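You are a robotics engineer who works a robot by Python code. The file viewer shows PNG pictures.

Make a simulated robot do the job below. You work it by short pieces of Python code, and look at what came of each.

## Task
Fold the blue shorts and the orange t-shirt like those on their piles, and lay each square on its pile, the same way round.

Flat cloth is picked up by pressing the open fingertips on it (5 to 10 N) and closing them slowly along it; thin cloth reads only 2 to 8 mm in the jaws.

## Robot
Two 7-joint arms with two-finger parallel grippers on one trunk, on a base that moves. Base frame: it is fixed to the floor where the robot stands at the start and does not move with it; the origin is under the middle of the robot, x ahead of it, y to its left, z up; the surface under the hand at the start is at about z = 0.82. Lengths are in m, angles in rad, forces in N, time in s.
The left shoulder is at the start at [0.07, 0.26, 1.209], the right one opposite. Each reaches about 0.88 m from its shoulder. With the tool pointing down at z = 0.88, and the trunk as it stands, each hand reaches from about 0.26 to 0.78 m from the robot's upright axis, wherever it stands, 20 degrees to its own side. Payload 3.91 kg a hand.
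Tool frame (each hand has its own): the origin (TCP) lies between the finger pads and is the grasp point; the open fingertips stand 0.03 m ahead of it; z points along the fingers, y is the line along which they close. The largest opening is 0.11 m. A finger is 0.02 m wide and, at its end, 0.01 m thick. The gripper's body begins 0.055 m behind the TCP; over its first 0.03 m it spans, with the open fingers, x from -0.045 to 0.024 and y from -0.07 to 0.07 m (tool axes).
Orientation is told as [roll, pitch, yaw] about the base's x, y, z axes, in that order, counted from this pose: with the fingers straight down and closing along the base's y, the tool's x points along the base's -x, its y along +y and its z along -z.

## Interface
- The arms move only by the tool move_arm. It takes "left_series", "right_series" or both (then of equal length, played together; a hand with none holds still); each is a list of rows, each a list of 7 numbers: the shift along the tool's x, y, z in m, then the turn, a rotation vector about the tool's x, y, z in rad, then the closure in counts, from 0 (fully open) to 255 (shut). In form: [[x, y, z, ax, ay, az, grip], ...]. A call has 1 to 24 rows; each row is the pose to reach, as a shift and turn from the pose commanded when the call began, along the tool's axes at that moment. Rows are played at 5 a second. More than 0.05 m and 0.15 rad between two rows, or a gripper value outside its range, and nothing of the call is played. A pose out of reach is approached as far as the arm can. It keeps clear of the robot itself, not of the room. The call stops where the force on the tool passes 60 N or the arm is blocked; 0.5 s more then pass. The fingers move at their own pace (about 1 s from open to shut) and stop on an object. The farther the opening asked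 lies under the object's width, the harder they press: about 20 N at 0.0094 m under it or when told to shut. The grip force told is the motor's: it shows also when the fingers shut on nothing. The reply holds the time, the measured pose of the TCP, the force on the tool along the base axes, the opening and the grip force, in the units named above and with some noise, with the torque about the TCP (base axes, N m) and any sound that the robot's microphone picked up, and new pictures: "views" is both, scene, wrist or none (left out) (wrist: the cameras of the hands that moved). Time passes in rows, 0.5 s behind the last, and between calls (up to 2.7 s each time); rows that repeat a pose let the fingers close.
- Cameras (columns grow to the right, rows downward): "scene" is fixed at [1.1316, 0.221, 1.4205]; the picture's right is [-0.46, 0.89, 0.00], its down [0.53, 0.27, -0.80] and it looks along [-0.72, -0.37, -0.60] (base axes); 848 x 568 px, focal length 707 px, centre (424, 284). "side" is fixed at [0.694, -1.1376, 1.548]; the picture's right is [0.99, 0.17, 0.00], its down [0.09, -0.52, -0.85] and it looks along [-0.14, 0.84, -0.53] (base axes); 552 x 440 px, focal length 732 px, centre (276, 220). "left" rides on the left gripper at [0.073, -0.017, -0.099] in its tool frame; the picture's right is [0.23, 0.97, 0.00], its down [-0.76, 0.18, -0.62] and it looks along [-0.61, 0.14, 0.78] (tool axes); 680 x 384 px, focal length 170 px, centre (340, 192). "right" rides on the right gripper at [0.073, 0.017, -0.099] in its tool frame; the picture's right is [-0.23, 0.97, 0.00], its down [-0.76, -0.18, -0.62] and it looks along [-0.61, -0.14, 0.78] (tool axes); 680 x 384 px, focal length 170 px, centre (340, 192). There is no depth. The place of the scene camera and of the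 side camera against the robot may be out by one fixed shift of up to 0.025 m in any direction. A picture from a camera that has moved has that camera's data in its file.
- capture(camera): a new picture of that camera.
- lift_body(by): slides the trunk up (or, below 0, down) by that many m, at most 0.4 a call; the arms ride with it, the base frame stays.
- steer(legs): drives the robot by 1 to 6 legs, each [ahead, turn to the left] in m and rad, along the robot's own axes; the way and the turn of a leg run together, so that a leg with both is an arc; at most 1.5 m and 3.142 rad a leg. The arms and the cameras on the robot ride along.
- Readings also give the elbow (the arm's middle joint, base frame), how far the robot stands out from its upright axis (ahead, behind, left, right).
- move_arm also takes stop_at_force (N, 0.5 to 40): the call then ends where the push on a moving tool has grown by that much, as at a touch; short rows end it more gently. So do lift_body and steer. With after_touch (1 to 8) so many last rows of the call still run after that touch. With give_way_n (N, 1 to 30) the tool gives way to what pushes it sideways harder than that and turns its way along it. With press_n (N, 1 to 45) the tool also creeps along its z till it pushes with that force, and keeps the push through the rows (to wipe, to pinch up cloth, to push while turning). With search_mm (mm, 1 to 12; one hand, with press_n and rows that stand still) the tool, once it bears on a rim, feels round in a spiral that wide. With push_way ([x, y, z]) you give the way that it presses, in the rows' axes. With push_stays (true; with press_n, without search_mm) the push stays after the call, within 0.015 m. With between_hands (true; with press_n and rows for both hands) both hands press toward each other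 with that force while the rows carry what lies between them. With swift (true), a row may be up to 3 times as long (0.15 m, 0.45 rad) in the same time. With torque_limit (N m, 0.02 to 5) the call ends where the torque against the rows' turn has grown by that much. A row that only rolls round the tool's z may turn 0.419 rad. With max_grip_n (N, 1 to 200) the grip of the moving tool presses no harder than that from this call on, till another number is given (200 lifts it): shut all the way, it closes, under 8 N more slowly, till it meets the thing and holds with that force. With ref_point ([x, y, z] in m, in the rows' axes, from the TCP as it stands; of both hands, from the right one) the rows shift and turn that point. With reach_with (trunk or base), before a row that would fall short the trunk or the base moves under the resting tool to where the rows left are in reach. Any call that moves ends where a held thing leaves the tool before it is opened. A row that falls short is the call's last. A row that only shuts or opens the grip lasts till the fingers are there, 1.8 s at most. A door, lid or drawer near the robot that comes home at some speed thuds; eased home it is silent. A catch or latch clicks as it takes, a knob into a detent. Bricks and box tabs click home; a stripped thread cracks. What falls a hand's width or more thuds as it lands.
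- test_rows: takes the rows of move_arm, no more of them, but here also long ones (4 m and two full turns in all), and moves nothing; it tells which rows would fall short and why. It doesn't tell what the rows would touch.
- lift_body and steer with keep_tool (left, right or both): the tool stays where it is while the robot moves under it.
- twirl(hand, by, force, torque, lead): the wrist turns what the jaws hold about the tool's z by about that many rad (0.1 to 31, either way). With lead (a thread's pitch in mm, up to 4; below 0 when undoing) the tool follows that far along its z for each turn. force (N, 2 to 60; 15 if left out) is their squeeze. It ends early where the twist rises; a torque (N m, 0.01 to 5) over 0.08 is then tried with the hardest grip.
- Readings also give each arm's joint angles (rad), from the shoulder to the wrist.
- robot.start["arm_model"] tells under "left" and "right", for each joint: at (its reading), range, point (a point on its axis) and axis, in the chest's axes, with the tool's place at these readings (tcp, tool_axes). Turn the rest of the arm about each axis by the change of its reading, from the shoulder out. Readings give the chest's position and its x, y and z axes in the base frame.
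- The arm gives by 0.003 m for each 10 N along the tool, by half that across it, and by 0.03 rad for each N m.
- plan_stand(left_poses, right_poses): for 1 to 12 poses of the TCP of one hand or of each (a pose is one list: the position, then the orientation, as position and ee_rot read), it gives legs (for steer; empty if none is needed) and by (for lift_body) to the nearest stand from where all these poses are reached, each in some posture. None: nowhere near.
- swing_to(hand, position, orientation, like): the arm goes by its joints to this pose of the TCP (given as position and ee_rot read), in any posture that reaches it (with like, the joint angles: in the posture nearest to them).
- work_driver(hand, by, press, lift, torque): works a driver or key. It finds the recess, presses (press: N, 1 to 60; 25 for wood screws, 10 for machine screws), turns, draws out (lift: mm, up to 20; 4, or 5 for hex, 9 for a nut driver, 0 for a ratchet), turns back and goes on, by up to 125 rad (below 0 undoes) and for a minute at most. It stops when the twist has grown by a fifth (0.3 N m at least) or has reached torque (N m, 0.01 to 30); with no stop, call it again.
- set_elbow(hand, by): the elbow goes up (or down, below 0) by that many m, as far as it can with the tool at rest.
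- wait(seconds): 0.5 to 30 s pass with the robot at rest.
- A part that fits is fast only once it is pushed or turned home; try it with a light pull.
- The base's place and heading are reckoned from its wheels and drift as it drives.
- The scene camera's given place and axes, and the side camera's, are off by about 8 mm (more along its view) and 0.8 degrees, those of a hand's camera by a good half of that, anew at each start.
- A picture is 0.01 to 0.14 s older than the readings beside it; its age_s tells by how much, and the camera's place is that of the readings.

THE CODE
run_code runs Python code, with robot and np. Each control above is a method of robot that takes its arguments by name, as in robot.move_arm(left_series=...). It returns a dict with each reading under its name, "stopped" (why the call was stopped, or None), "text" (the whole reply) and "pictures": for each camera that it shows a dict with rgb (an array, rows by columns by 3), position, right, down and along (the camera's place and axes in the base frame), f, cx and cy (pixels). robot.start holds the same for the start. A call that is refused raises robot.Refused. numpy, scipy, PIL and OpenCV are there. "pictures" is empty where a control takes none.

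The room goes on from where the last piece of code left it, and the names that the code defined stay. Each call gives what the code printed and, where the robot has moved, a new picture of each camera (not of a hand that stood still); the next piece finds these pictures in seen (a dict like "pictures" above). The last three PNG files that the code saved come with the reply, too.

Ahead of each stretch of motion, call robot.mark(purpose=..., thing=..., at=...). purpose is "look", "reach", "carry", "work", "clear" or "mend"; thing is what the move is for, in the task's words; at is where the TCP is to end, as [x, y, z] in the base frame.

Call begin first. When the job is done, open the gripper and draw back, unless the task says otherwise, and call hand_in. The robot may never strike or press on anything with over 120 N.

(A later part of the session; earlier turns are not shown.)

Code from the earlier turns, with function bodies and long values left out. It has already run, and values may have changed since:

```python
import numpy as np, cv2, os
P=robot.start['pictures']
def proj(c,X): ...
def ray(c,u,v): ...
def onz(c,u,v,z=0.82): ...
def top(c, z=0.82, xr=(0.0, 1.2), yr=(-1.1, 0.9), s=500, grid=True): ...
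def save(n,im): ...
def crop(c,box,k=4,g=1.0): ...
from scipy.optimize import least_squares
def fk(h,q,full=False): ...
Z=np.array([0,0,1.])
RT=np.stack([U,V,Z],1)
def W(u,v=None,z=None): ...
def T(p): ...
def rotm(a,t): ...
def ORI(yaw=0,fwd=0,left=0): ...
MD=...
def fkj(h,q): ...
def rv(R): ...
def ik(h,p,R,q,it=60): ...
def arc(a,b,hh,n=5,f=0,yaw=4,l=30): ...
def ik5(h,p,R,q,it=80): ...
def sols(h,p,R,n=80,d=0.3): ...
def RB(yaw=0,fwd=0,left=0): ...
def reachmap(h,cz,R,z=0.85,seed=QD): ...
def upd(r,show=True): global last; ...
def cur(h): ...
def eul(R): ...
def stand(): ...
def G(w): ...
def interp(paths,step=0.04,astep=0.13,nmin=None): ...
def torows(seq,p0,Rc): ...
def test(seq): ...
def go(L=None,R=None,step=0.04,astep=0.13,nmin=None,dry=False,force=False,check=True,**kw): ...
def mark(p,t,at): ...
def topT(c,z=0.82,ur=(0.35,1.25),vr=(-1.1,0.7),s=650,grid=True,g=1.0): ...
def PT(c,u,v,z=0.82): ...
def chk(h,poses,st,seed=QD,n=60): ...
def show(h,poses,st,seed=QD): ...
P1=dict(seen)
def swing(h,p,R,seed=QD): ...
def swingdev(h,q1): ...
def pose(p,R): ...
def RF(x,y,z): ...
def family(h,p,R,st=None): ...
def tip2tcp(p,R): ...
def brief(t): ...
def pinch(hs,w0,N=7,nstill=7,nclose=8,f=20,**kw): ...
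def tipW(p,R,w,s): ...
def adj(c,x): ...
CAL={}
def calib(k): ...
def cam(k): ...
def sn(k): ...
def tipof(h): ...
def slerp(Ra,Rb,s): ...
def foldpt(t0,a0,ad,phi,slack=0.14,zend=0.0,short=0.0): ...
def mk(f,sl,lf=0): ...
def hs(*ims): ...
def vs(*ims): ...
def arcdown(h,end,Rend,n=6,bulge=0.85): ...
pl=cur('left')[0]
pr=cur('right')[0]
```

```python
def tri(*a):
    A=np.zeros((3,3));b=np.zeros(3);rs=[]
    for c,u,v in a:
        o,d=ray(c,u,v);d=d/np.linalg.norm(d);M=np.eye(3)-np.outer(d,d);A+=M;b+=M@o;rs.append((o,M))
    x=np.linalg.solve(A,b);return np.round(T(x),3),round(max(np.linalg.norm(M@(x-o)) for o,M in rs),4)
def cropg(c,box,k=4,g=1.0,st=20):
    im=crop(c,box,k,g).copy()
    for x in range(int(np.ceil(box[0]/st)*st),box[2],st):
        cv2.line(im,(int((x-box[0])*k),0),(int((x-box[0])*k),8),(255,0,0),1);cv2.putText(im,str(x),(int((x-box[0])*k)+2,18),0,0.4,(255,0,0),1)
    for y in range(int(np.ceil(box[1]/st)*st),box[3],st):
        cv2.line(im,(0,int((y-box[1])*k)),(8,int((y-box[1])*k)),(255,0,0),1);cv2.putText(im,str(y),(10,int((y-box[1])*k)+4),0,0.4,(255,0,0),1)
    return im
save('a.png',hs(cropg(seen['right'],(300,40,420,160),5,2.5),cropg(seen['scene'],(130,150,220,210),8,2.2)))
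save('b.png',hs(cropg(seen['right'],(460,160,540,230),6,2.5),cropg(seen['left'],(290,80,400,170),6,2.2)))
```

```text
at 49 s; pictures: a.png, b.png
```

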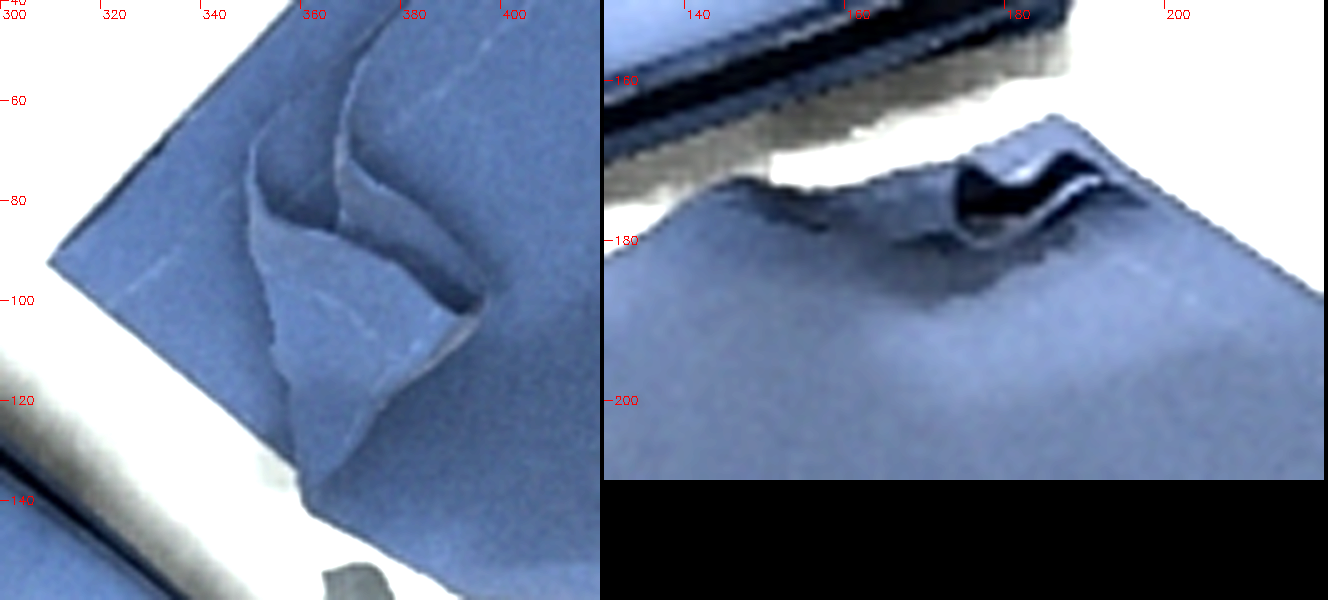

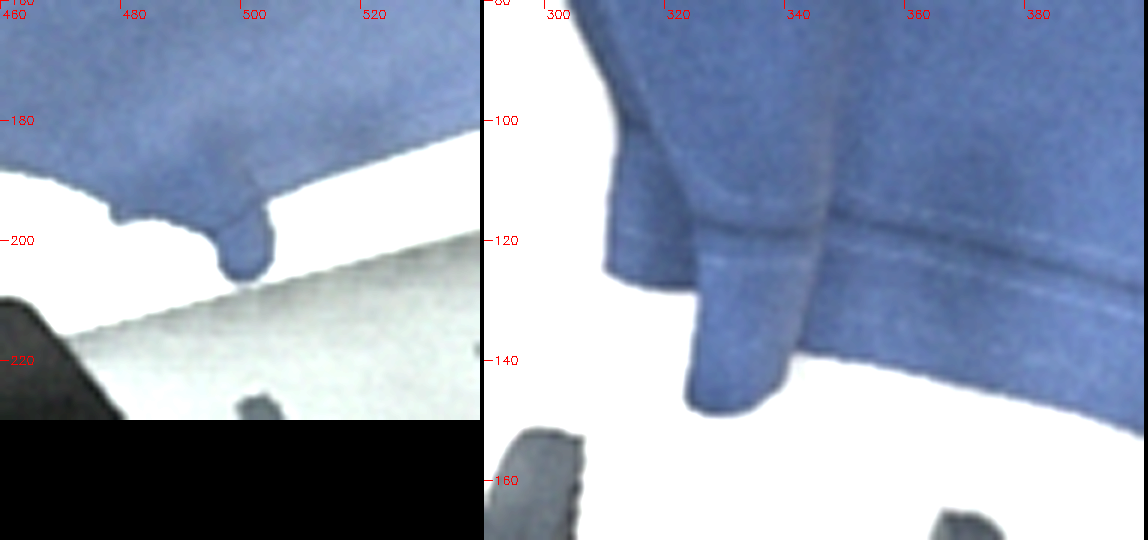

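```python
print(tri((seen['right'],395,102),(sn('scene'),174.5,175)),tri((seen['right'],310,92),(sn('scene'),186,164.5)),tri((seen['right'],361,141),(sn('scene'),146,172)),tri((seen['right'],352,82),(sn('scene'),189,169)))
print(tri((seen['right'],500,206),(seen['left'],331,148)),tri((seen['right'],479,197),(seen['left'],310,125)))
```

```text
(array([ 0.577, -0.448,  0.845]), np.float64(0.0013)) (array([ 0.525, -0.514,  0.82 ]), np.float64(0.0003)) (array([ 0.602, -0.504,  0.838]), np.float64(0.0014)) (array([ 0.539, -0.472,  0.832]), np.float64(0.0009))
(array([ 0.998, -0.359,  0.858]), np.float64(0.004)) (array([ 1.006, -0.389,  0.82 ]), np.float64(0.0009))
at 49 s; pictures: none, as the robot has not moved
```

```python
Ra=cur('left')[1];Rb_=cur('right')[1]
Ra=ORI(2,25);Rb_=ORI(-27,18,-5)
Lp=[(tip2tcp([0.972,-0.322,0.875],Ra),Ra,250),(tip2tcp([0.974,-0.325,0.846],Ra),Ra,250),(tip2tcp([0.975,-0.328,0.843],Ra),Ra,G(0.055)),(tip2tcp([0.975,-0.33,0.836],Ra),Ra,G(0.10)),(tip2tcp([0.975,-0.33,0.836],Ra),Ra,G(0.11)),(tip2tcp([0.94,-0.33,0.95],Ra),Ra,G(0.11))]
Rp=[(tip2tcp([0.59,-0.422,0.875],Rb_),Rb_,250),(tip2tcp([0.59,-0.423,0.837],Rb_),Rb_,250),(tip2tcp([0.571,-0.462,0.844],Rb_),Rb_,250),(tip2tcp([0.552,-0.497,0.836],Rb_),Rb_,250),(tip2tcp([0.546,-0.508,0.834],Rb_),Rb_,250),(tip2tcp([0.54,-0.5,0.95],Rb_),Rb_,250)]
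mark('mend','blue shorts',Rp[4][0])
r=go(L=Lp,R=Rp,step=[0.03,0.02,0.015,0.015,0.015,0.04],nmin=[4,2,3,3,1,1])
```

```text
t=53.5 stop=None
 left uvz=[ 0.927 -0.331  0.978] w=0.1101 gf=0.1 F=[-0.1  0.1  0.2] q=[ 0.72  0.06 -0.54  1.1   0.54 -1.54  0.64] el=[ 0.68 -0.08  1.12]
 right uvz=[ 0.533 -0.494  0.978] w=0.0015 gf=0.0 F=[ 0.2 -0.7 -0.3] q=[ 0.23  0.07 -0.44  1.93  0.06 -1.81  0.14] el=[ 0.21 -0.39  1.03]
  left joints allow a turn about the tool's z of: [6.283, -3.142]
  right joints allow a turn about the tool's z of: [3.316, 0.0]
at 54 s; pictures: scene, right, left, side
```

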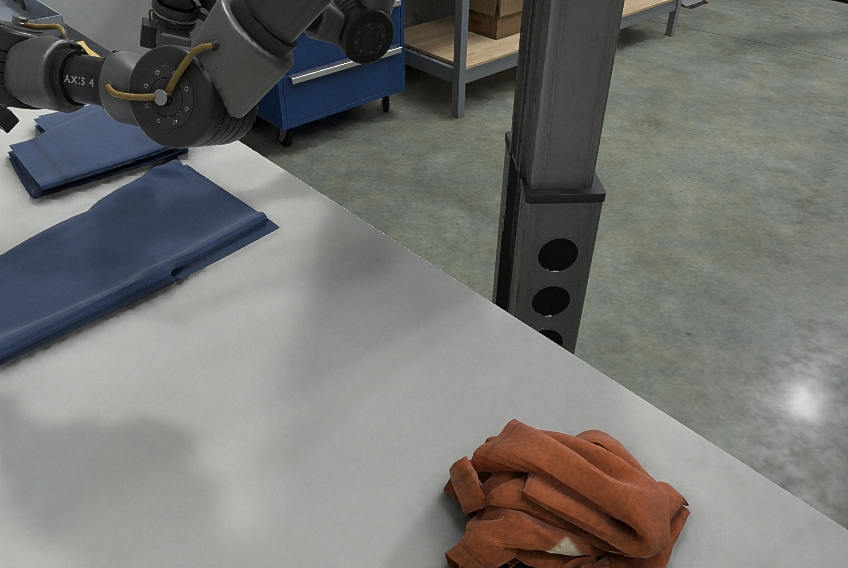

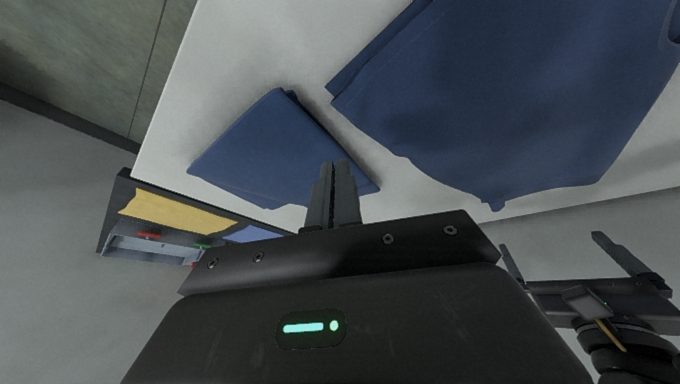

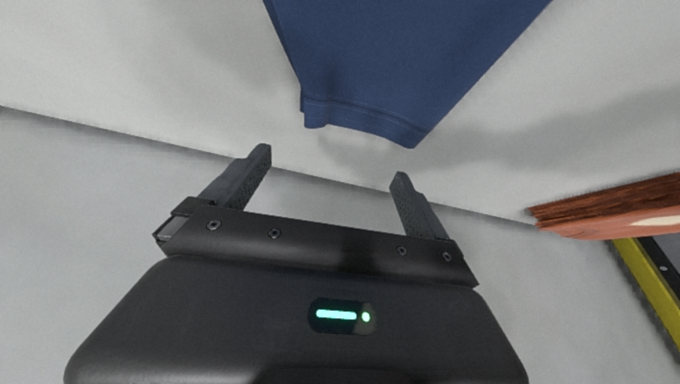

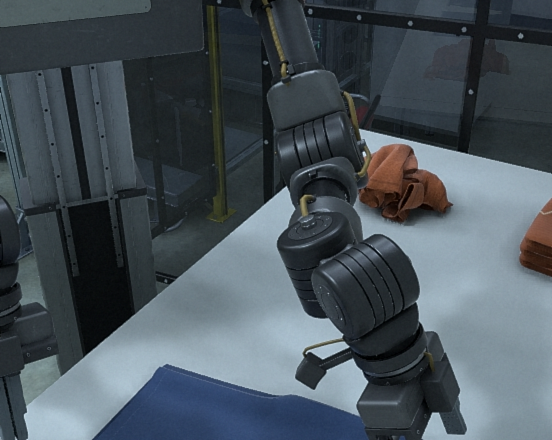

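```python
P4={k:sn(k) for k in seen}
save('a.png',hs(topT(P4['right'],z=0.828,ur=(0.42,1.08),vr=(-0.9,-0.1),s=850,g=1.8),topT(P4['scene'],z=0.828,ur=(0.42,1.08),vr=(-0.6,-0.1),s=850,g=1.5)))
save('b.png',hs(cropg(P1['right'],(260,60,410,195),5,1.8),cropg(P1['left'],(80,0,260,135),4,1.5)))
save('c.png',hs(cropg(P['scene'],(0,80,210,210),4,1.8),cropg(P4['right'],(170,70,400,230),3,1.8)))
```

```text
at 54 s; pictures: a.png, b.png, c.png
```

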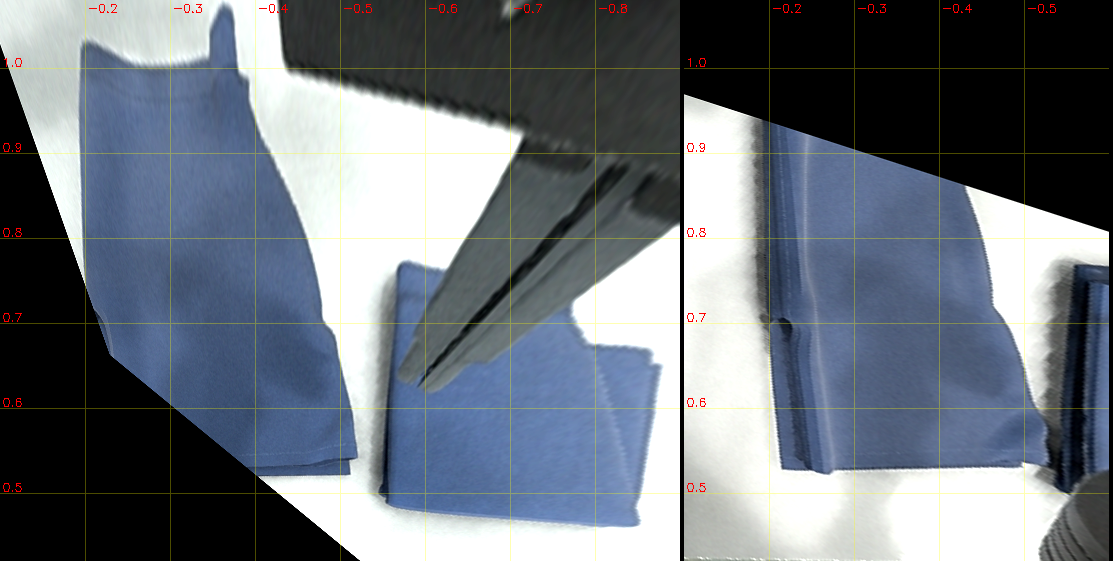

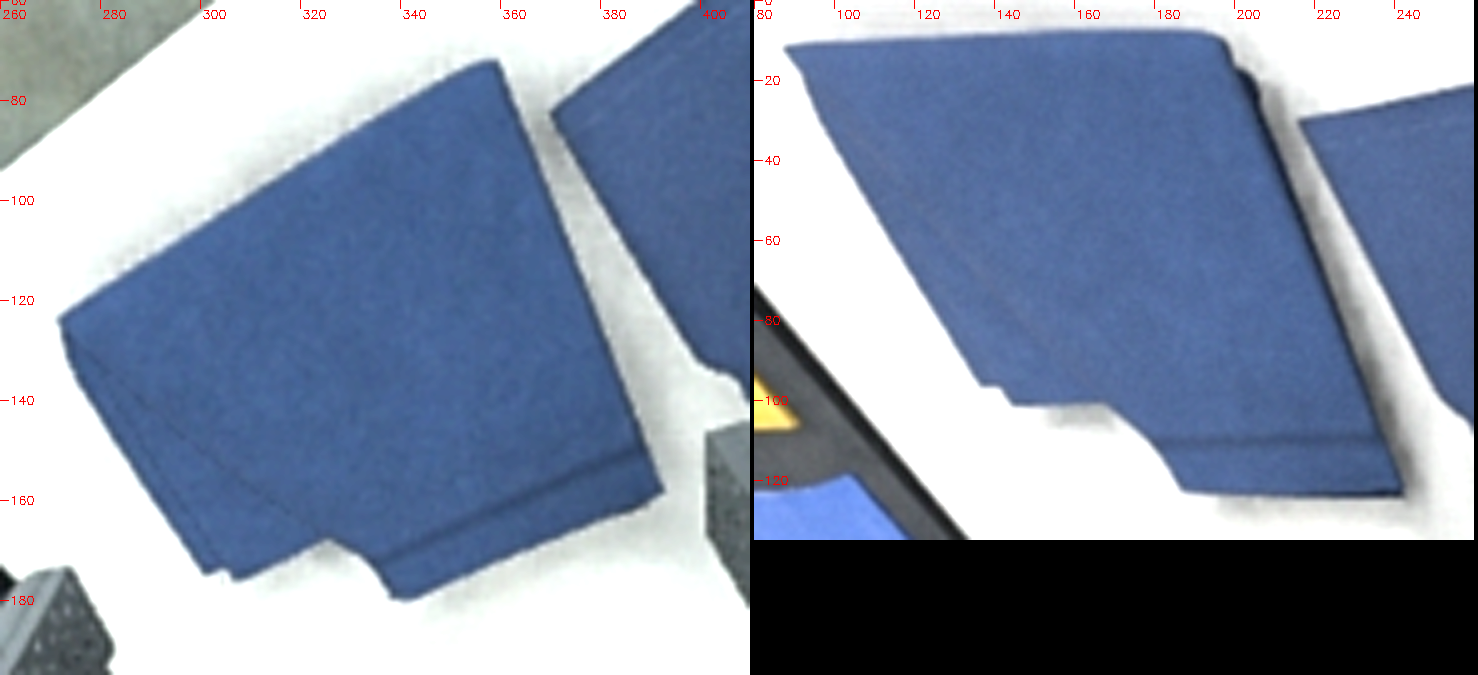

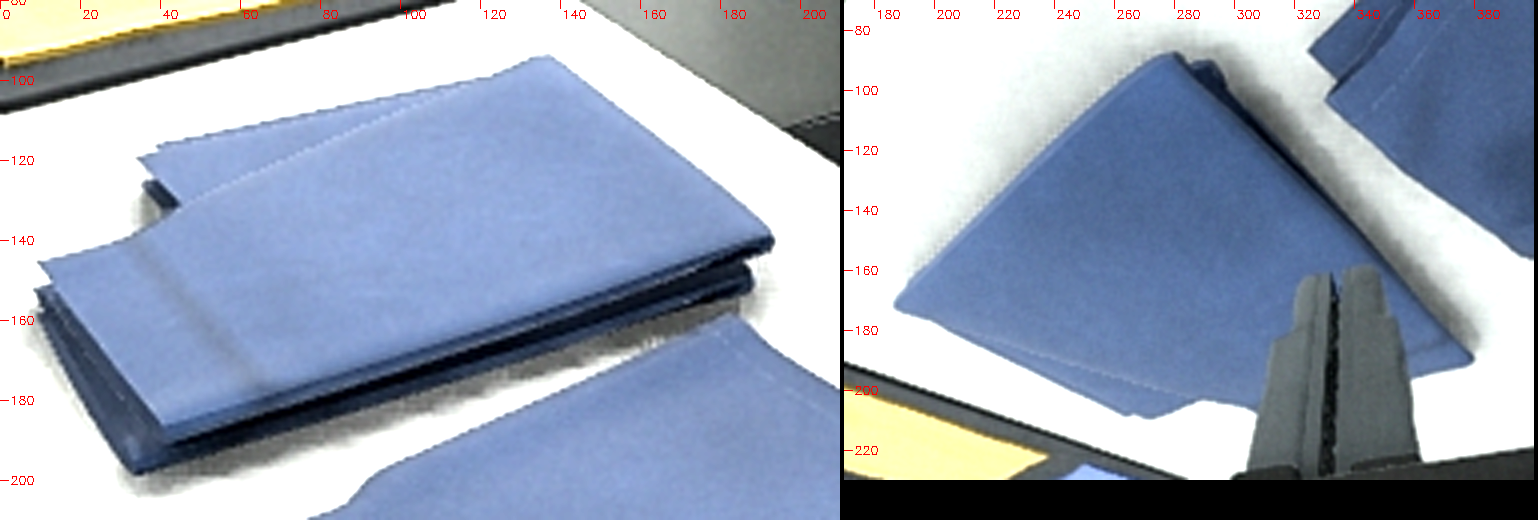

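```python
Sc=adj(P['scene'],CAL['scene'])
print('waistL',tri((Sc,40,186),(P4['right'],379,190),(P1['left'],241,123)))
print('waistR',tri((Sc,9.5,145),(P1['right'],338.5,179.5),(P1['left'],187,122.5)))
print('foldL',tri((Sc,193,140),(P4['right'],279,88),(P1['right'],359,72)))
print('foldR',tri((Sc,136,94),(P4['right'],187,171),(P1['right'],272,124),(P1['left'],88,12)))
print('hem1',tri((Sc,34.5,119),(P4['right'],272,209),(P1['right'],307,176)))
print('hem2',tri((Sc,39,116),(P4['right'],264,208),(P1['right'],301,174.5)))
print('mine: waist corner',tri((P4['right'],496,211),(P4['left'],313,128)),'waistL',tri((P4['right'],596,183),(P4['left'],411,148)))
```

```text
waistL (array([ 0.753, -0.562,  0.841]), np.float64(0.005))
waistR (array([ 0.735, -0.752,  0.837]), np.float64(0.0081))
foldL (array([ 0.487, -0.546,  0.843]), np.float64(0.002))
foldR (array([ 0.465, -0.815,  0.842]), np.float64(0.0054))
hem1 (array([ 0.659, -0.844,  0.838]), np.float64(0.0029))
hem2 (array([ 0.645, -0.861,  0.834]), np.float64(0.0033))
mine: waist corner (array([ 1.003, -0.369,  0.849]), np.float64(0.0041)) waistL (array([ 1.001, -0.208,  0.839]), np.float64(0.0001))
at 54 s; pictures: none, as the robot has not moved
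```

```python
def j2lo(j1): return float(np.interp(j1,[0.35,0.75],[-0.10,-0.38]))
def ik5(h,p,R,q,it=80):
    m=MD[h];q=np.array(q,float);z=R[:,2];lo=m['lo']+.03;hi=m['hi']-.03
    for k in range(it):
        x,Rc,J,pts=fkj(h,q)
        zc=Rc[:,2]
        er=np.concatenate([p-x,0.25*(z-zc)]);J=np.vstack([J[:3],0.25*np.cross(J[3:].T,zc).T])
        n=np.linalg.norm(er)
        if n<2e-4: break
        lam=min(1e-6+0.05*n,0.01)
        if n>0.15: er*=0.15/n
        w=np.ones(7);w[6]=0;lo[1]=j2lo(q[0]);lo[3]=0.3
        for _ in range(3):
            Jw=J*w;dq=Jw.T@np.linalg.solve(Jw@Jw.T+lam*np.eye(6),er)
            bad=(((q+dq<lo)&(dq<0))|((q+dq>hi)&(dq>0)))&(w>0)&((q<lo+1e-6)|(q>hi-1e-6))
            if not bad.any(): break
            w[bad]=0
        q=q+dq;lo[1]=j2lo(q[0]);q=np.clip(q,lo,hi)
        if np.abs(dq).max()<1e-4: break
    x,Rc,J,pts=fkj(h,q)
    a=rv(R@Rc.T)@J[3:,6]
    q[6]=(q[6]+a+np.pi)%(2*np.pi)-np.pi
    return q,n,pts
def ORU(h,yaw=0,tilt=0,inw=0):
    "closing along u (camera outside); fingers lean to +u by tilt, inward by inw"
    s=1 if h=='left' else -1
    return ORI(yaw-90*s,inw,tilt*s)
def drape(h,inw=10):
    v0,v1,u1=(-0.235,-0.586,0.484) if h=='left' else (-0.43,-0.78,0.47)
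    P_=[([0.727,v0,0.9],0,0),([0.727,v0,0.826],0,0),([0.727,v0,1.0],0,20),([0.73,v0-0.05,1.14],-2,40),([u1+0.31,v1-0.02,1.14],-4,45),([u1+0.15,v1-0.01,1.01],-4,50),([u1,v1,0.86],-4,55)]
    return [(tip2tcp(p,ORU(h,y,t,inw)),ORU(h,y,t,inw)) for p,y,t in P_]
for cz in (1.33,1.39):
 for u0 in (0.1,0.15,0.2):
  for v0 in (-0.55,-0.48,-0.4):
    o=[]
    for hd in (10,0,-10,-20):
        s_=(u0,v0,hd,cz);o.append(round(float(max(x[0] for h in ('left','right') for x in chk(h,drape(h),s_))),3))
    print(cz,u0,v0,o)
```

```text
1.33 0.1 -0.55 [0.0, 0.031, 0.086, 0.135]
1.33 0.1 -0.48 [0.095, 0.087, 0.085, 0.102]
1.33 0.1 -0.4 [0.084, 0.076, 0.076, 0.067]
1.33 0.15 -0.55 [0.033, 0.096, 0.195, 0.108]
1.33 0.15 -0.48 [0.107, 0.094, 0.113, 0.205]
1.33 0.15 -0.4 [0.098, 0.084, 0.077, 0.132]
1.33 0.2 -0.55 [0.118, 0.121, 0.127, 0.227]
1.33 0.2 -0.48 [0.125, 0.135, 0.157, 0.261]
1.33 0.2 -0.4 [0.114, 0.095, 0.082, 0.254]
1.39 0.1 -0.55 [0.015, 0.048, 0.098, 0.146]
1.39 0.1 -0.48 [0.129, 0.123, 0.064, 0.113]
1.39 0.1 -0.4 [0.063, 0.107, 0.108, 0.08]
1.39 0.15 -0.55 [0.013, 0.022, 0.071, 0.118]
1.39 0.15 -0.48 [0.138, 0.128, 0.122, 0.106]
1.39 0.15 -0.4 [0.125, 0.114, 0.109, 0.106]
1.39 0.2 -0.55 [0.048, 0.123, 0.075, 0.147]
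1.39 0.2 -0.48 [0.15, 0.135, 0.133, 0.092]
1.39 0.2 -0.4 [0.141, 0.125, 0.121, 0.142]
at 54 s; pictures: none, as the robot has not moved
```

```python
for s_ in ((0.12,-0.53,0,1.36),(0.12,-0.55,10,1.36)):
    print(s_)
    for h in ('left','right'): show(h,drape(h),s_)
```

```text
(0.12, -0.53, 0, 1.36)
  left [ 0.73 -0.23  0.93] err 0.000 [ 0.6  -0.02  0.26  1.26  0.02 -1.88 -1.79] el [ 0.43 -0.27  1.06]
  left [ 0.73 -0.23  0.86] err 0.000 [ 0.59 -0.01  0.28  1.04  0.03 -1.65 -1.82] el [ 0.42 -0.27  1.06]
  left [ 0.72 -0.23  1.03] err 0.000 [ 0.52 -0.1   0.32  1.74  0.04 -1.92 -1.91] el [ 0.4  -0.3   1.05]
  left [ 0.71 -0.28  1.16] err 0.000 [ 0.58 -0.21  0.25  2.08  0.04 -1.97 -1.91] el [ 0.42 -0.34  1.07]
  left [ 0.77 -0.6   1.16] err 0.000 [ 0.79 -0.22 -0.57  1.52 -0.26 -1.53 -0.78] el [ 0.47 -0.37  1.12]
  left [ 0.61 -0.59  1.03] err 0.000 [ 0.78  0.14 -1.29  1.91 -0.52 -1.54  0.19] el [ 0.46 -0.25  1.1 ]
  left [ 0.46 -0.58  0.88] err 0.000 [ 0.89 -0.09 -2.13  1.77 -0.86 -1.74  1.35] el [ 0.47 -0.33  1.11]
  right [ 0.73 -0.44  0.93] err 0.001 [ 1.01 -0.38 -0.32  0.35 -0.75 -1.23 -0.36] el [ 0.5  -0.64  1.2 ]
  right [ 0.73 -0.44  0.86] err 0.017 [ 0.91 -0.38 -0.34  0.3  -0.46 -1.1  -0.64] el [ 0.48 -0.64  1.17]
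  right [ 0.72 -0.44  1.03] err 0.000 [ 0.9  -0.3  -0.47  1.01 -1.39 -1.41  0.38] el [ 0.49 -0.66  1.16]
  right [ 0.71 -0.48  1.16] err 0.000 [ 0.67 -0.33 -0.38  1.72 -0.74 -1.83 -0.44] el [ 0.43 -0.66  1.1 ]
  right [ 0.76 -0.8   1.16] err 0.000 [ 0.65 -0.27  0.45  1.94 -0.33 -1.77 -1.68] el [ 0.44 -0.7   1.08]
  right [ 0.6  -0.79  1.03] err 0.001 [ 0.11 -0.1  -0.11  2.32  1.44 -1.54 -2.95] el [ 0.26 -0.75  0.99]
  right [ 0.45 -0.78  0.88] err 0.000 [-0.3   0.73 -0.98  2.13  0.83 -0.55 -1.16] el [ 0.12 -1.02  1.07]
(0.12, -0.55, 10, 1.36)
  left [ 0.73 -0.23  0.93] err 0.000 [ 0.75 -0.1   0.14  0.97  0.03 -1.75 -1.81] el [ 0.42 -0.27  1.1 ]
  left [ 0.73 -0.23  0.86] err 0.000 [ 0.77 -0.08  0.16  0.68  0.03 -1.49 -1.83] el [ 0.43 -0.26  1.11]
  left [ 0.72 -0.23  1.03] err 0.000 [ 0.61 -0.17  0.19  1.54  0.04 -1.84 -1.91] el [ 0.39 -0.3   1.07]
  left [ 0.71 -0.28  1.16] err 0.000 [ 0.63 -0.3   0.15  1.9   0.04 -1.88 -1.94] el [ 0.4  -0.34  1.09]
  left [ 0.77 -0.6   1.16] err 0.000 [ 0.81 -0.37 -0.63  1.36 -0.13 -1.43 -0.98] el [ 0.43 -0.39  1.14]
  left [ 0.61 -0.59  1.03] err 0.000 [ 0.78  0.05 -1.38  1.83 -0.21 -1.42 -0.16] el [ 0.41 -0.25  1.09]
  left [ 0.46 -0.58  0.88] err 0.000 [ 1.06 -0.25 -2.43  1.78 -0.34 -1.59  1.09] el [ 0.46 -0.34  1.16]
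  right [ 0.73 -0.44  0.93] err 0.000 [ 0.69 -0.33 -0.14  0.96 -0.12 -1.62 -0.96] el [ 0.46 -0.62  1.11]
  right [ 0.73 -0.44  0.86] err 0.000 [ 0.73 -0.32 -0.15  0.66 -0.1  -1.35 -0.98] el [ 0.47 -0.63  1.11]
  right [ 0.72 -0.44  1.03] err 0.000 [ 0.59 -0.24 -0.41  1.47 -0.17 -1.72 -0.78] el [ 0.44 -0.65  1.07]
  right [ 0.71 -0.48  1.16] err 0.000 [ 0.67 -0.1  -0.53  1.89 -0.24 -1.89 -0.66] el [ 0.48 -0.7   1.08]
  right [ 0.76 -0.8   1.16] err 0.000 [ 0.52  0.    0.26  2.11  0.26 -1.85 -1.91] el [ 0.45 -0.76  1.05]
  right [ 0.6  -0.79  1.03] err 0.000 [-0.01 -0.1   0.03  2.46  1.28 -1.52 -2.79] el [ 0.25 -0.75  0.98]
  right [ 0.45 -0.78  0.88] err 0.000 [-0.53  0.65 -0.81  2.16  0.92 -0.46 -1.24] el [ 0.13 -1.03  1.08]
at 54 s; pictures: none, as the robot has not moved
```

```python
for A_,B_ in (((0.2,-0.45,0,1.39),(0.0,-0.43,-15,1.39)),((0.2,-0.48,0,1.39),(0.02,-0.48,-10,1.39))):
    print(A_,B_)
    for h in ('left','right'):
        d=drape(h);show(h,d[:4],A_);show(h,d[4:],B_)
```

```text
(0.2, -0.45, 0, 1.39) (0.0, -0.43, -15, 1.39)
  left [ 0.73 -0.23  0.93] err 0.000 [ 0.34 -0.1   0.06  1.57  0.18 -1.92 -1.76] el [ 0.43 -0.23  1.05]
  left [ 0.73 -0.23  0.86] err 0.000 [ 0.36 -0.11 -0.02  1.3   0.72 -1.69 -2.23] el [ 0.43 -0.23  1.05]
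  left [ 0.72 -0.23  1.03] err 0.000 [ 0.3   0.09 -0.27  1.99  0.7  -1.95 -1.96] el [ 0.41 -0.16  1.04]
  left [ 0.71 -0.28  1.16] err 0.000 [ 0.42  0.16 -0.46  2.32  0.52 -1.96 -1.6 ] el [ 0.45 -0.14  1.06]
  left [ 0.77 -0.6   1.16] err 0.000 [ 0.99 -0.13 -0.52  1.02 -0.04 -1.23 -0.86] el [ 0.43 -0.34  1.21]
  left [ 0.61 -0.59  1.03] err 0.000 [ 0.79  0.15 -1.24  1.53  0.13 -1.33 -0.33] el [ 0.41 -0.24  1.13]
  left [ 0.46 -0.58  0.88] err 0.000 [ 0.93  0.   -2.2   1.44  0.34 -1.45  0.4 ] el [ 0.41 -0.3   1.15]
  right [ 0.73 -0.44  0.93] err 0.071 [ 0.49 -0.2  -0.7   1.32  1.02 -1.89 -1.85] el [ 0.46 -0.62  1.08]
  right [ 0.73 -0.44  0.86] err 0.000 [ 0.57 -0.19 -0.33  0.9  -0.93 -1.34 -0.27] el [ 0.49 -0.63  1.1 ]
  right [ 0.72 -0.44  1.03] err 0.000 [ 0.41 -0.14 -0.69  1.75  0.33 -1.79 -1.19] el [ 0.44 -0.64  1.06]
  right [ 0.71 -0.48  1.16] err 0.000 [ 0.59  0.07 -0.82  2.16  0.2  -1.93 -0.9 ] el [ 0.5  -0.71  1.09]
  right [ 0.76 -0.8   1.16] err 0.000 [ 1.03 -0.21  0.36  0.92 -0.01 -1.21 -1.98] el [ 0.34 -0.72  1.22]
  right [ 0.6  -0.79  1.03] err 0.000 [ 0.45 -0.15  0.36  1.55 -0.78 -1.14 -1.37] el [ 0.19 -0.7   1.06]
  right [ 0.45 -0.78  0.88] err 0.000 [-0.03 -0.1   0.37  1.63 -0.73 -0.65 -1.53] el [ 0.02 -0.68  1.01]
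(0.2, -0.48, 0, 1.39) (0.02, -0.48, -10, 1.39)
  left [ 0.73 -0.23  0.93] err 0.000 [ 0.35 -0.1   0.18  1.57  0.05 -1.93 -1.75] el [ 0.43 -0.25  1.05]
  left [ 0.73 -0.23  0.86] err 0.000 [ 0.33 -0.1   0.18  1.36  0.17 -1.7  -1.87] el [ 0.42 -0.25  1.04]
  left [ 0.72 -0.23  1.03] err 0.000 [ 0.27 -0.1   0.1   2.    0.23 -1.94 -1.9 ] el [ 0.4  -0.25  1.03]
  left [ 0.71 -0.28  1.16] err 0.001 [ 0.51  0.36 -0.64  2.33  0.91 -1.98 -1.73] el [ 0.47 -0.1   1.09]
  left [ 0.77 -0.6   1.16] err 0.000 [ 0.92 -0.15 -0.5   1.16 -0.05 -1.29 -0.93] el [ 0.43 -0.36  1.19]
  left [ 0.61 -0.59  1.03] err 0.000 [ 0.77  0.18 -1.27  1.64  0.11 -1.34 -0.34] el [ 0.41 -0.24  1.13]
  left [ 0.46 -0.58  0.88] err 0.000 [ 0.99 -0.02 -2.35  1.55  0.38 -1.48  0.47] el [ 0.43 -0.32  1.16]
  right [ 0.73 -0.44  0.93] err 0.050 [ 0.51 -0.21 -0.63  1.12  1.16 -1.76 -2.07] el [ 0.47 -0.64  1.08]
  right [ 0.73 -0.44  0.86] err 0.000 [ 0.61 -0.23 -0.41  0.82 -0.85 -1.29 -0.27] el [ 0.5  -0.64  1.11]
  right [ 0.72 -0.44  1.03] err 0.000 [ 0.45 -0.17 -0.77  1.68  0.41 -1.76 -1.19] el [ 0.45 -0.66  1.07]
  right [ 0.71 -0.48  1.16] err 0.000 [ 0.67  0.06 -0.95  2.1   0.27 -1.92 -0.85] el [ 0.52 -0.74  1.1 ]
  right [ 0.76 -0.8   1.16] err 0.000 [ 0.87 -0.23  0.29  1.26  0.02 -1.36 -1.94] el [ 0.36 -0.73  1.17]
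  right [ 0.6  -0.79  1.03] err 0.000 [ 0.31 -0.1   0.28  1.76 -0.84 -1.16 -1.14] el [ 0.19 -0.75  1.04]
  right [ 0.45 -0.78  0.88] err 0.000 [-0.2  -0.1   0.28  1.78 -0.58 -0.62 -1.49] el [ 0.01 -0.71  1.01]
at 54 s; pictures: none, as the robot has not moved
```

```python
def RF(x,y,z):
    st=stand();Rb=RT@rotm(Z,np.radians(st[2]));return T(Rb@np.array([x,y,z])+W(st[0],st[1],0))
def drive_to(u,v,hd,rev=False,**kw):
    u0,v0,h0,_=stand();d=np.hypot(u-u0,v-v0);a=np.degrees(np.arctan2(v-v0,u-u0))+(180 if rev else 0)
    wr=lambda x:(x+180)%360-180
    legs=[[0,np.radians(wr(a-h0))],[-d if rev else d,0],[0,np.radians(wr(hd-a))]]
    legs=[[float(x),float(y)] for x,y in legs if abs(x)>1e-3 or abs(y)>0.01]
    print(np.round(legs,3).tolist());r=upd(robot.steer(legs=legs,**kw));print(np.round(stand(),3));return r
hd=stand()[2]
mark('reach','blue shorts',[0.727,-0.235,0.86])
r=go(L=[(RF(0.52,0.225,0.97),ORU('left',hd,15,10),G(0.05))],R=[(RF(0.52,0.03,0.97),ORU('right',hd,15,15),G(0.05))])
if r and not r['stopped']: r=drive_to(0.2,-0.46,0)
```

```text
18 rows; right hand would fall short: row 15, 16, 17, 18 (row 15: the arm would meet the robot's body; short by 0.01 m and 0.07 rad; another posture of the arm reaches the last pose; with reach_with the robot looks for a place from which the rows are in reach)
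at 54 s; pictures: scene, side
```

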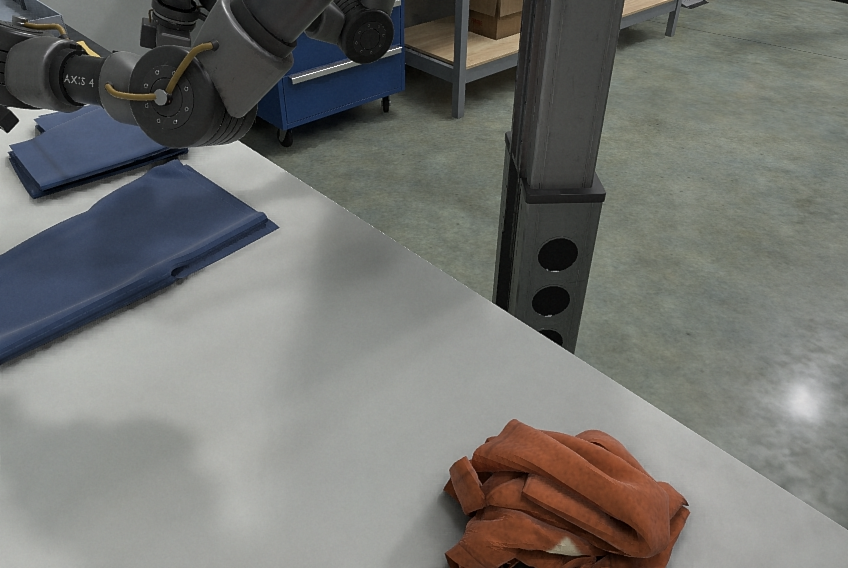

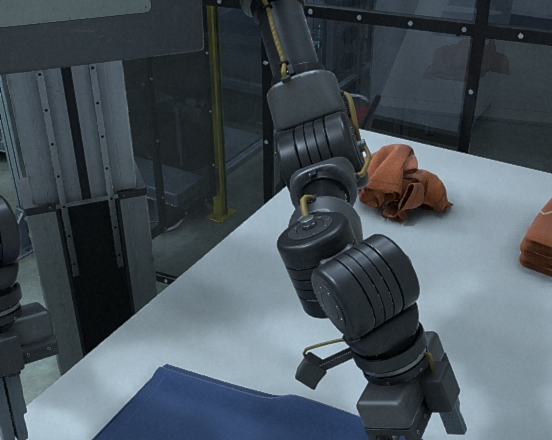

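```python
for x in (0.5,0.54):
  for y in (0.03,0.0,-0.03,-0.06):
    for inw in (10,20):
        t=test(interp({'left':[(RF(x,y+0.2,0.96),ORU('left',hd,12,10)),(RF(x,y+0.2,0.855),ORU('left',hd,0,10)),(RF(x,y+0.2,1.0),ORU('left',hd,20,10)),(RF(x,y+0.15,1.16),ORU('left',hd,42,10))],
        'right':[(RF(x,y,0.96),ORU('right',hd,12,inw)),(RF(x,y,0.855),ORU('right',hd,0,inw)),(RF(x,y,1.0),ORU('right',hd,20,inw)),(RF(x,y-0.05,1.16),ORU('right',hd,42,inw))]}))
        print(x,y,inw,brief(t))
```

```text
0.5 0.03 10 right : row 3, 4, 5, 6, 7, 8, 9, 10, 11, 12, 13, 14, 15, 16, 17, 18, 19 (row 3: the arm would meet the robot's body; short by 0.015 m and 0.105 rad
0.5 0.03 20 right : row 7, 11, 12, 13, 14, 15, 16, 17, 18, 19, 20 (row 7: the arm would meet the robot's body; short by 0.004 m and 0.035 rad
0.5 0.0 10 right : row 3, 4, 5, 6, 7, 8, 9, 10, 11, 12, 13, 14, 15, 16, 17, 18, 19, 20, 21, 22, 23, 24 (row 3: the arm would meet the robot's body; short by 0.012 m and 0.105 rad
0.5 0.0 20 right : row 7, 11, 12, 13, 14, 15, 16, 17, 18, 19, 20 (row 7: the arm would meet the robot's body; short by 0.007 m and 0.052 rad
0.5 -0.03 10 right : row 3, 4, 5, 6, 7, 8, 9, 10, 11, 12, 13, 14, 15, 16, 17, 18, 19, 20, 21, 22, 23, 24 (row 3: the arm would meet the robot's body; short by 0.012 m and 0.14 rad
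0.5 -0.03 20 right : row 7, 13, 15, 16, 17, 18, 19 (row 7: the arm would meet the robot's body; short by 0.01 m and 0.105 rad
0.5 -0.06 10 right : row 3, 4, 5, 6, 7, 8, 9, 10, 11, 12, 13, 14, 15, 16, 17, 18, 19, 20, 21, 22, 23, 24 (row 3: the arm would meet the robot's body; short by 0.01 m and 0.14 rad
0.5 -0.06 20 right : row 15, 16, 17, 18, 19 (row 15: the arm would meet the robot's body; short by 0.036 m and 0.105 rad
0.54 0.03 10 right : row 4, 5, 6, 7, 8, 9, 10, 11, 12, 13, 14, 15, 16, 17, 18, 19, 20 (row 4: the arm would meet the robot's body; short by 0.013 m and 0.087 rad
0.54 0.03 20 right : row 7, 10, 11, 12, 13, 14, 15, 16, 17, 18, 19, 20, 21 (row 7: the arm would meet the robot's body; short by 0.01 m and 0.07 rad
0.54 0.0 10 right : row 3, 4, 5, 6, 7, 8, 9, 10, 11, 12, 13, 14, 15, 16, 17, 18, 19, 20 (row 3: the arm would meet the robot's body; short by 0.009 m and 0.07 rad
0.54 0.0 20 right : row 7, 10, 11, 12, 13, 14, 15, 16, 17, 18, 19, 20, 21 (row 7: the arm would meet the robot's body; short by 0.013 m and 0.105 rad
0.54 -0.03 10 right : row 3, 4, 5, 6, 7, 8, 9, 10, 11, 12, 13, 14, 15, 16, 17, 18, 19 (row 3: the arm would meet the robot's body; short by 0.011 m and 0.105 rad
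0.54 -0.03 20 right : row 11, 12, 13, 14, 15, 16, 17, 18, 19, 20 (row 11: the arm would meet the robot's body; short by 0.011 m and 0.105 rad
0.54 -0.06 10 right : row 3, 4, 5, 6, 7, 8, 9, 10, 11, 12, 13, 14, 15, 16, 17, 18, 19, 20, 21, 22, 23, 24 (row 3: the arm would meet the robot's body; short by 0.011 m and 0.14 rad
0.54 -0.06 20 right : row 14, 15, 16, 17, 18, 19 (row 14: the arm would meet the robot's body; short by 0.008 m and 0.105 rad
at 54 s; pictures: scene, side
```

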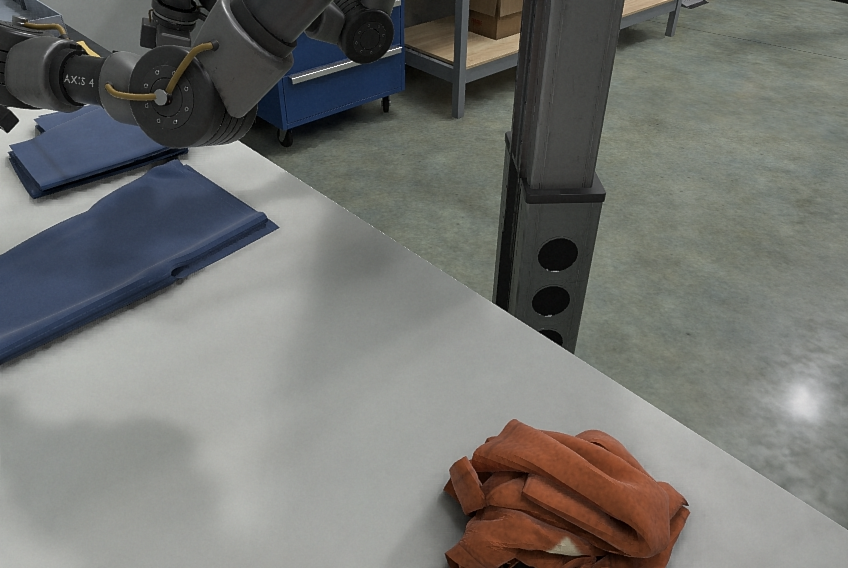

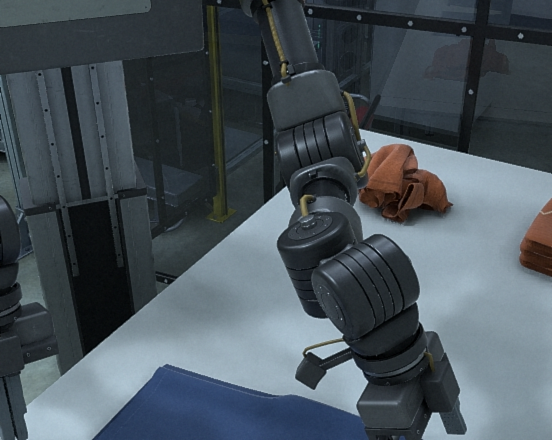

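```python
for x in (0.52,):
  for y in (0.03,0.0,-0.04):
    for inw in (10,20):
        t=test(interp({'left':[(RF(0.6,0.26,0.96),ORI(hd-20,30)),(RF(x,y+0.2,0.95),ORU('left',hd,22,10)),(RF(x,y+0.2,0.855),ORU('left',hd,0,10)),(RF(x,y+0.2,1.0),ORU('left',hd,20,10)),(RF(x,y+0.15,1.16),ORU('left',hd,42,10))],
        'right':[(RF(0.54,-0.1,0.95),ORI(hd+20,30)),(RF(x,y,0.95),ORU('right',hd,22,inw)),(RF(x,y,0.855),ORU('right',hd,0,inw)),(RF(x,y,1.0),ORU('right',hd,20,inw)),(RF(x,y-0.05,1.16),ORU('right',hd,42,inw))]}))
        print(x,y,inw,brief(t))
```

```text
0.52 0.03 10 right : row 19 (row 19: the arm would meet the robot's body; short by 0.012 m and 0.035 rad
0.52 0.03 20 right : row 20, 21, 22, 23, 24 (row 20: the arm would meet the robot's body; short by 0.048 m and 0.122 rad
0.52 0.0 10 right : row 19 (row 19: the arm would meet the robot's body; short by 0.024 m and 0.052 rad
0.52 0.0 20 right : row 19 (row 19: the arm would meet the robot's body; short by 0.012 m and 0.035 rad
0.52 -0.04 10 right : row 19, 20, 21, 22, 23, 24 (row 19: the arm would meet the robot's body; short by 0.035 m and 0.087 rad
0.52 -0.04 20 right : row 19, 20, 21, 22, 23, 24 (row 19: the arm would meet the robot's body; short by 0.027 m and 0.07 rad
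at 54 s; pictures: scene, side
```

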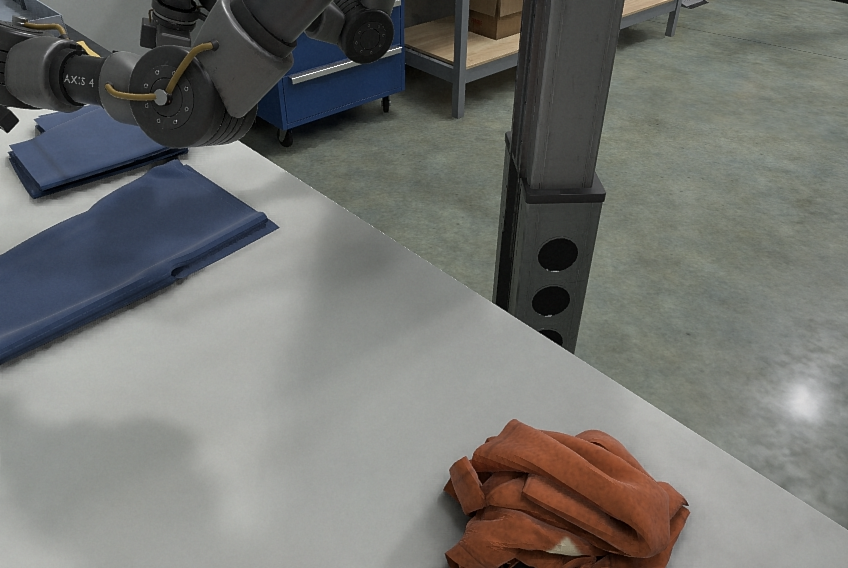

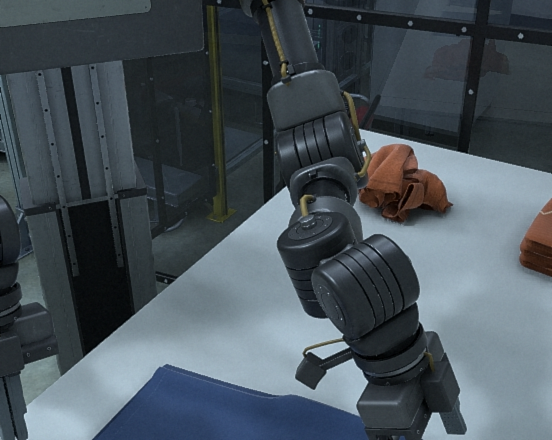

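```python
x,y,inw=0.52,0.02,12
LL=[(RF(0.6,0.26,0.96),ORI(hd-20,30)),(RF(x,y+0.2,0.95),ORU('left',hd,22,10),G(0.05))]
RR=[(RF(0.54,-0.1,0.95),ORI(hd+20,30)),(RF(x,y,0.95),ORU('right',hd,22,inw),G(0.05))]
b=brief(test(interp({'left':LL+[(RF(x,y+0.2,0.855),ORU('left',hd,0,10)),(RF(x,y+0.2,1.0),ORU('left',hd,35,10)),(RF(x,y+0.15,1.16),ORU('left',hd,55,10))],'right':RR+[(RF(x,y,0.855),ORU('right',hd,0,inw)),(RF(x,y,1.0),ORU('right',hd,35,inw)),(RF(x,y-0.05,1.16),ORU('right',hd,55,inw))]})));print(b)
if b=='ok':
    mark('reach','blue shorts',[0.727,-0.235,0.86])
    r=go(L=LL,R=RR,step=0.045,astep=0.14)
    if r and not r['stopped']: r=drive_to(0.205,-0.455,0)
```

```text
left : row 11, 12, 13, 14, 15, 16, 17, 18, 19, 20, 21, 22, 23, 24 (row 11: the arm would meet the robot's body; short by 0.009 m and 0.122 rad
at 54 s; pictures: scene, side
```

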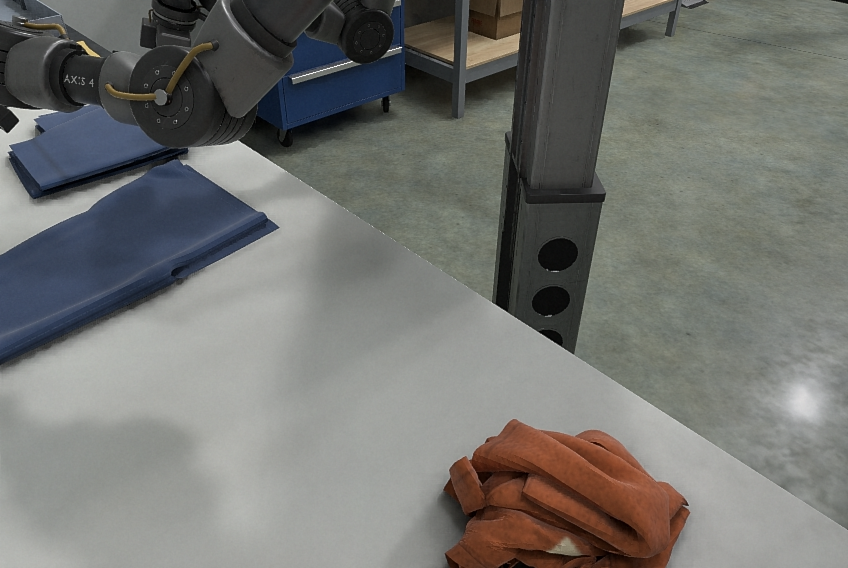

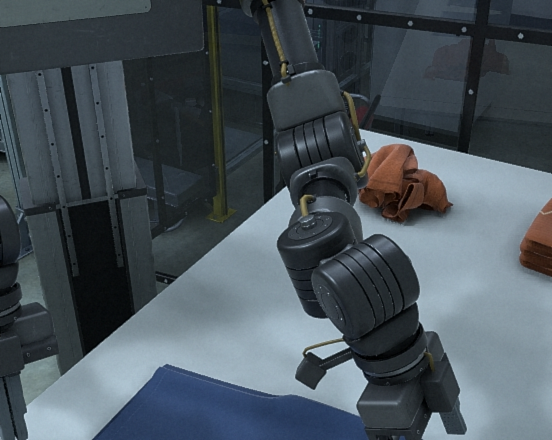

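```python
def nullfam(h,p,R,st=None):
    st=st or stand();Rb=RT@rotm(Z,np.radians(st[2]));o=W(st[0],st[1],st[3]);pp=Rb.T@(W(p)-o);RR_=Rb.T@R;m=MD[h];out=[]
    for j5 in (-1.2,-0.8,-0.4,0,0.4,0.8,1.2):
        def f(x):
            q=np.array([x[0],x[1],x[2],x[3],j5,x[4],x[5]]);a,b,_,_=fkj(h,q);return np.concatenate([a-pp,0.2*rv(b@RR_.T)])
        q0_=chk(h,[(p,R)],st)[0][1]
        s=least_squares(f,q0_[[0,1,2,3,5,6]]);x=s.x
        out.append(np.round([x[0],x[1],x[2],x[3],j5,x[4],x[5],s.cost],2).tolist())
    return out
for h,p,R in (('left',RF(0.52,0.22,0.95),ORU('left',hd,22,10)),('left',RF(0.52,0.22,0.855),ORU('left',hd,0,10)),('left',RF(0.52,0.22,0.855),ORU('left',hd,0,0)),('right',RF(0.52,0.02,0.855),ORU('right',hd,0,12))):
    print(h);[print('  ',x) for x in nullfam(h,p,R)]
for li in (0,5,10):
  for yl in (0.22,0.24):
    LL=[(RF(0.6,0.26,0.96),ORI(hd-20,30)),(RF(x,yl,0.95),ORU('left',hd,22,li),G(0.05))]
    print(li,yl,brief(test(interp({'left':LL+[(RF(x,yl,0.855),ORU('left',hd,0,li)),(RF(x,yl,1.0),ORU('left',hd,35,li)),(RF(x,yl-0.05,1.16),ORU('left',hd,55,li))],'right':RR+[(RF(x,y,0.855),ORU('right',hd,0,inw)),(RF(x,y,1.0),ORU('right',hd,35,inw)),(RF(x,y-0.05,1.16),ORU('right',hd,55,inw))]}))))
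```

```text
left
   [0.34, -0.38, 0.7, 1.79, -1.2, -1.71, -1.1, 0.0]
   [0.25, -0.33, 0.52, 1.83, -0.8, -1.67, -1.33, 0.0]
   [0.2, -0.28, 0.35, 1.85, -0.4, -1.65, -1.57, 0.0]
   [0.17, -0.22, 0.19, 1.86, 0.0, -1.65, -1.8, 0.0]
   [0.17, -0.15, 0.04, 1.85, 0.4, -1.65, -2.04, 0.0]
   [0.2, -0.09, -0.11, 1.83, 0.8, -1.67, -2.28, 0.0]
   [0.26, -0.01, -0.26, 1.79, 1.2, -1.71, -2.51, 0.0]
left
   [0.42, -0.12, 0.46, 1.21, -1.2, -1.7, -0.75, 0.0]
   [0.36, -0.14, 0.39, 1.32, -0.8, -1.7, -1.09, 0.0]
   [0.32, -0.14, 0.28, 1.38, -0.4, -1.7, -1.4, 0.0]
   [0.3, -0.13, 0.16, 1.4, 0.0, -1.7, -1.69, 0.0]
   [0.31, -0.11, 0.05, 1.38, 0.4, -1.7, -1.98, 0.0]
   [0.35, -0.1, -0.05, 1.32, 0.8, -1.7, -2.29, 0.0]
   [0.42, -0.1, -0.1, 1.21, 1.2, -1.7, -2.63, 0.0]
left
   [0.41, -0.04, 0.2, 1.22, -1.2, -1.7, -0.54, 0.0]
   [0.35, -0.05, 0.13, 1.32, -0.8, -1.7, -0.88, 0.0]
   [0.31, -0.04, 0.03, 1.38, -0.4, -1.7, -1.19, 0.0]
   [0.3, -0.03, -0.09, 1.4, 0.0, -1.7, -1.48, 0.0]
   [0.31, -0.01, -0.2, 1.38, 0.4, -1.7, -1.77, 0.0]
   [0.35, -0.01, -0.3, 1.32, 0.8, -1.7, -2.08, 0.0]
   [0.42, -0.03, -0.36, 1.22, 1.2, -1.7, -2.42, 0.0]
right
   [0.79, -0.07, -0.88, 0.81, -1.2, -0.82, 0.35, 0.0]
   [0.49, -0.23, -0.24, 0.99, -0.8, -1.41, -0.45, 0.0]
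   [0.41, -0.28, -0.21, 1.09, -0.4, -1.49, -0.86, 0.0]
   [0.39, -0.32, -0.24, 1.11, 0.0, -1.5, -1.22, 0.0]
   [0.39, -0.37, -0.26, 1.09, 0.4, -1.49, -1.59, 0.0]
   [0.44, -0.45, -0.2, 0.99, 0.8, -1.41, -1.99, 0.0]
   [0.7, -0.7, 0.63, 0.81, 1.2, -0.82, -2.79, 0.0]
0 0.22 ok
0 0.24 ok
5 0.22 left : row 12, 13, 14, 15, 16, 17, 18, 19, 20, 21, 22, 23, 24 (row 12: the arm would meet the robot's body; short by 0.017 m and 0.244 rad
5 0.24 left : row 12, 13, 14, 15, 16, 17, 18, 19, 20, 21, 22, 23, 24 (row 12: the arm would meet the robot's body; short by 0.017 m and 0.244 rad
10 0.22 left : row 11, 12, 13, 14, 15, 16, 17, 18, 19, 20, 21, 22, 23, 24 (row 11: the arm would meet the robot's body; short by 0.009 m and 0.122 rad
10 0.24 left : row 11, 12, 13, 14, 15, 16, 17, 18, 19, 20, 21, 22, 23, 24 (row 11: the arm would meet the robot's body; short by 0.008 m and 0.122 rad
at 54 s; pictures: scene, side
```

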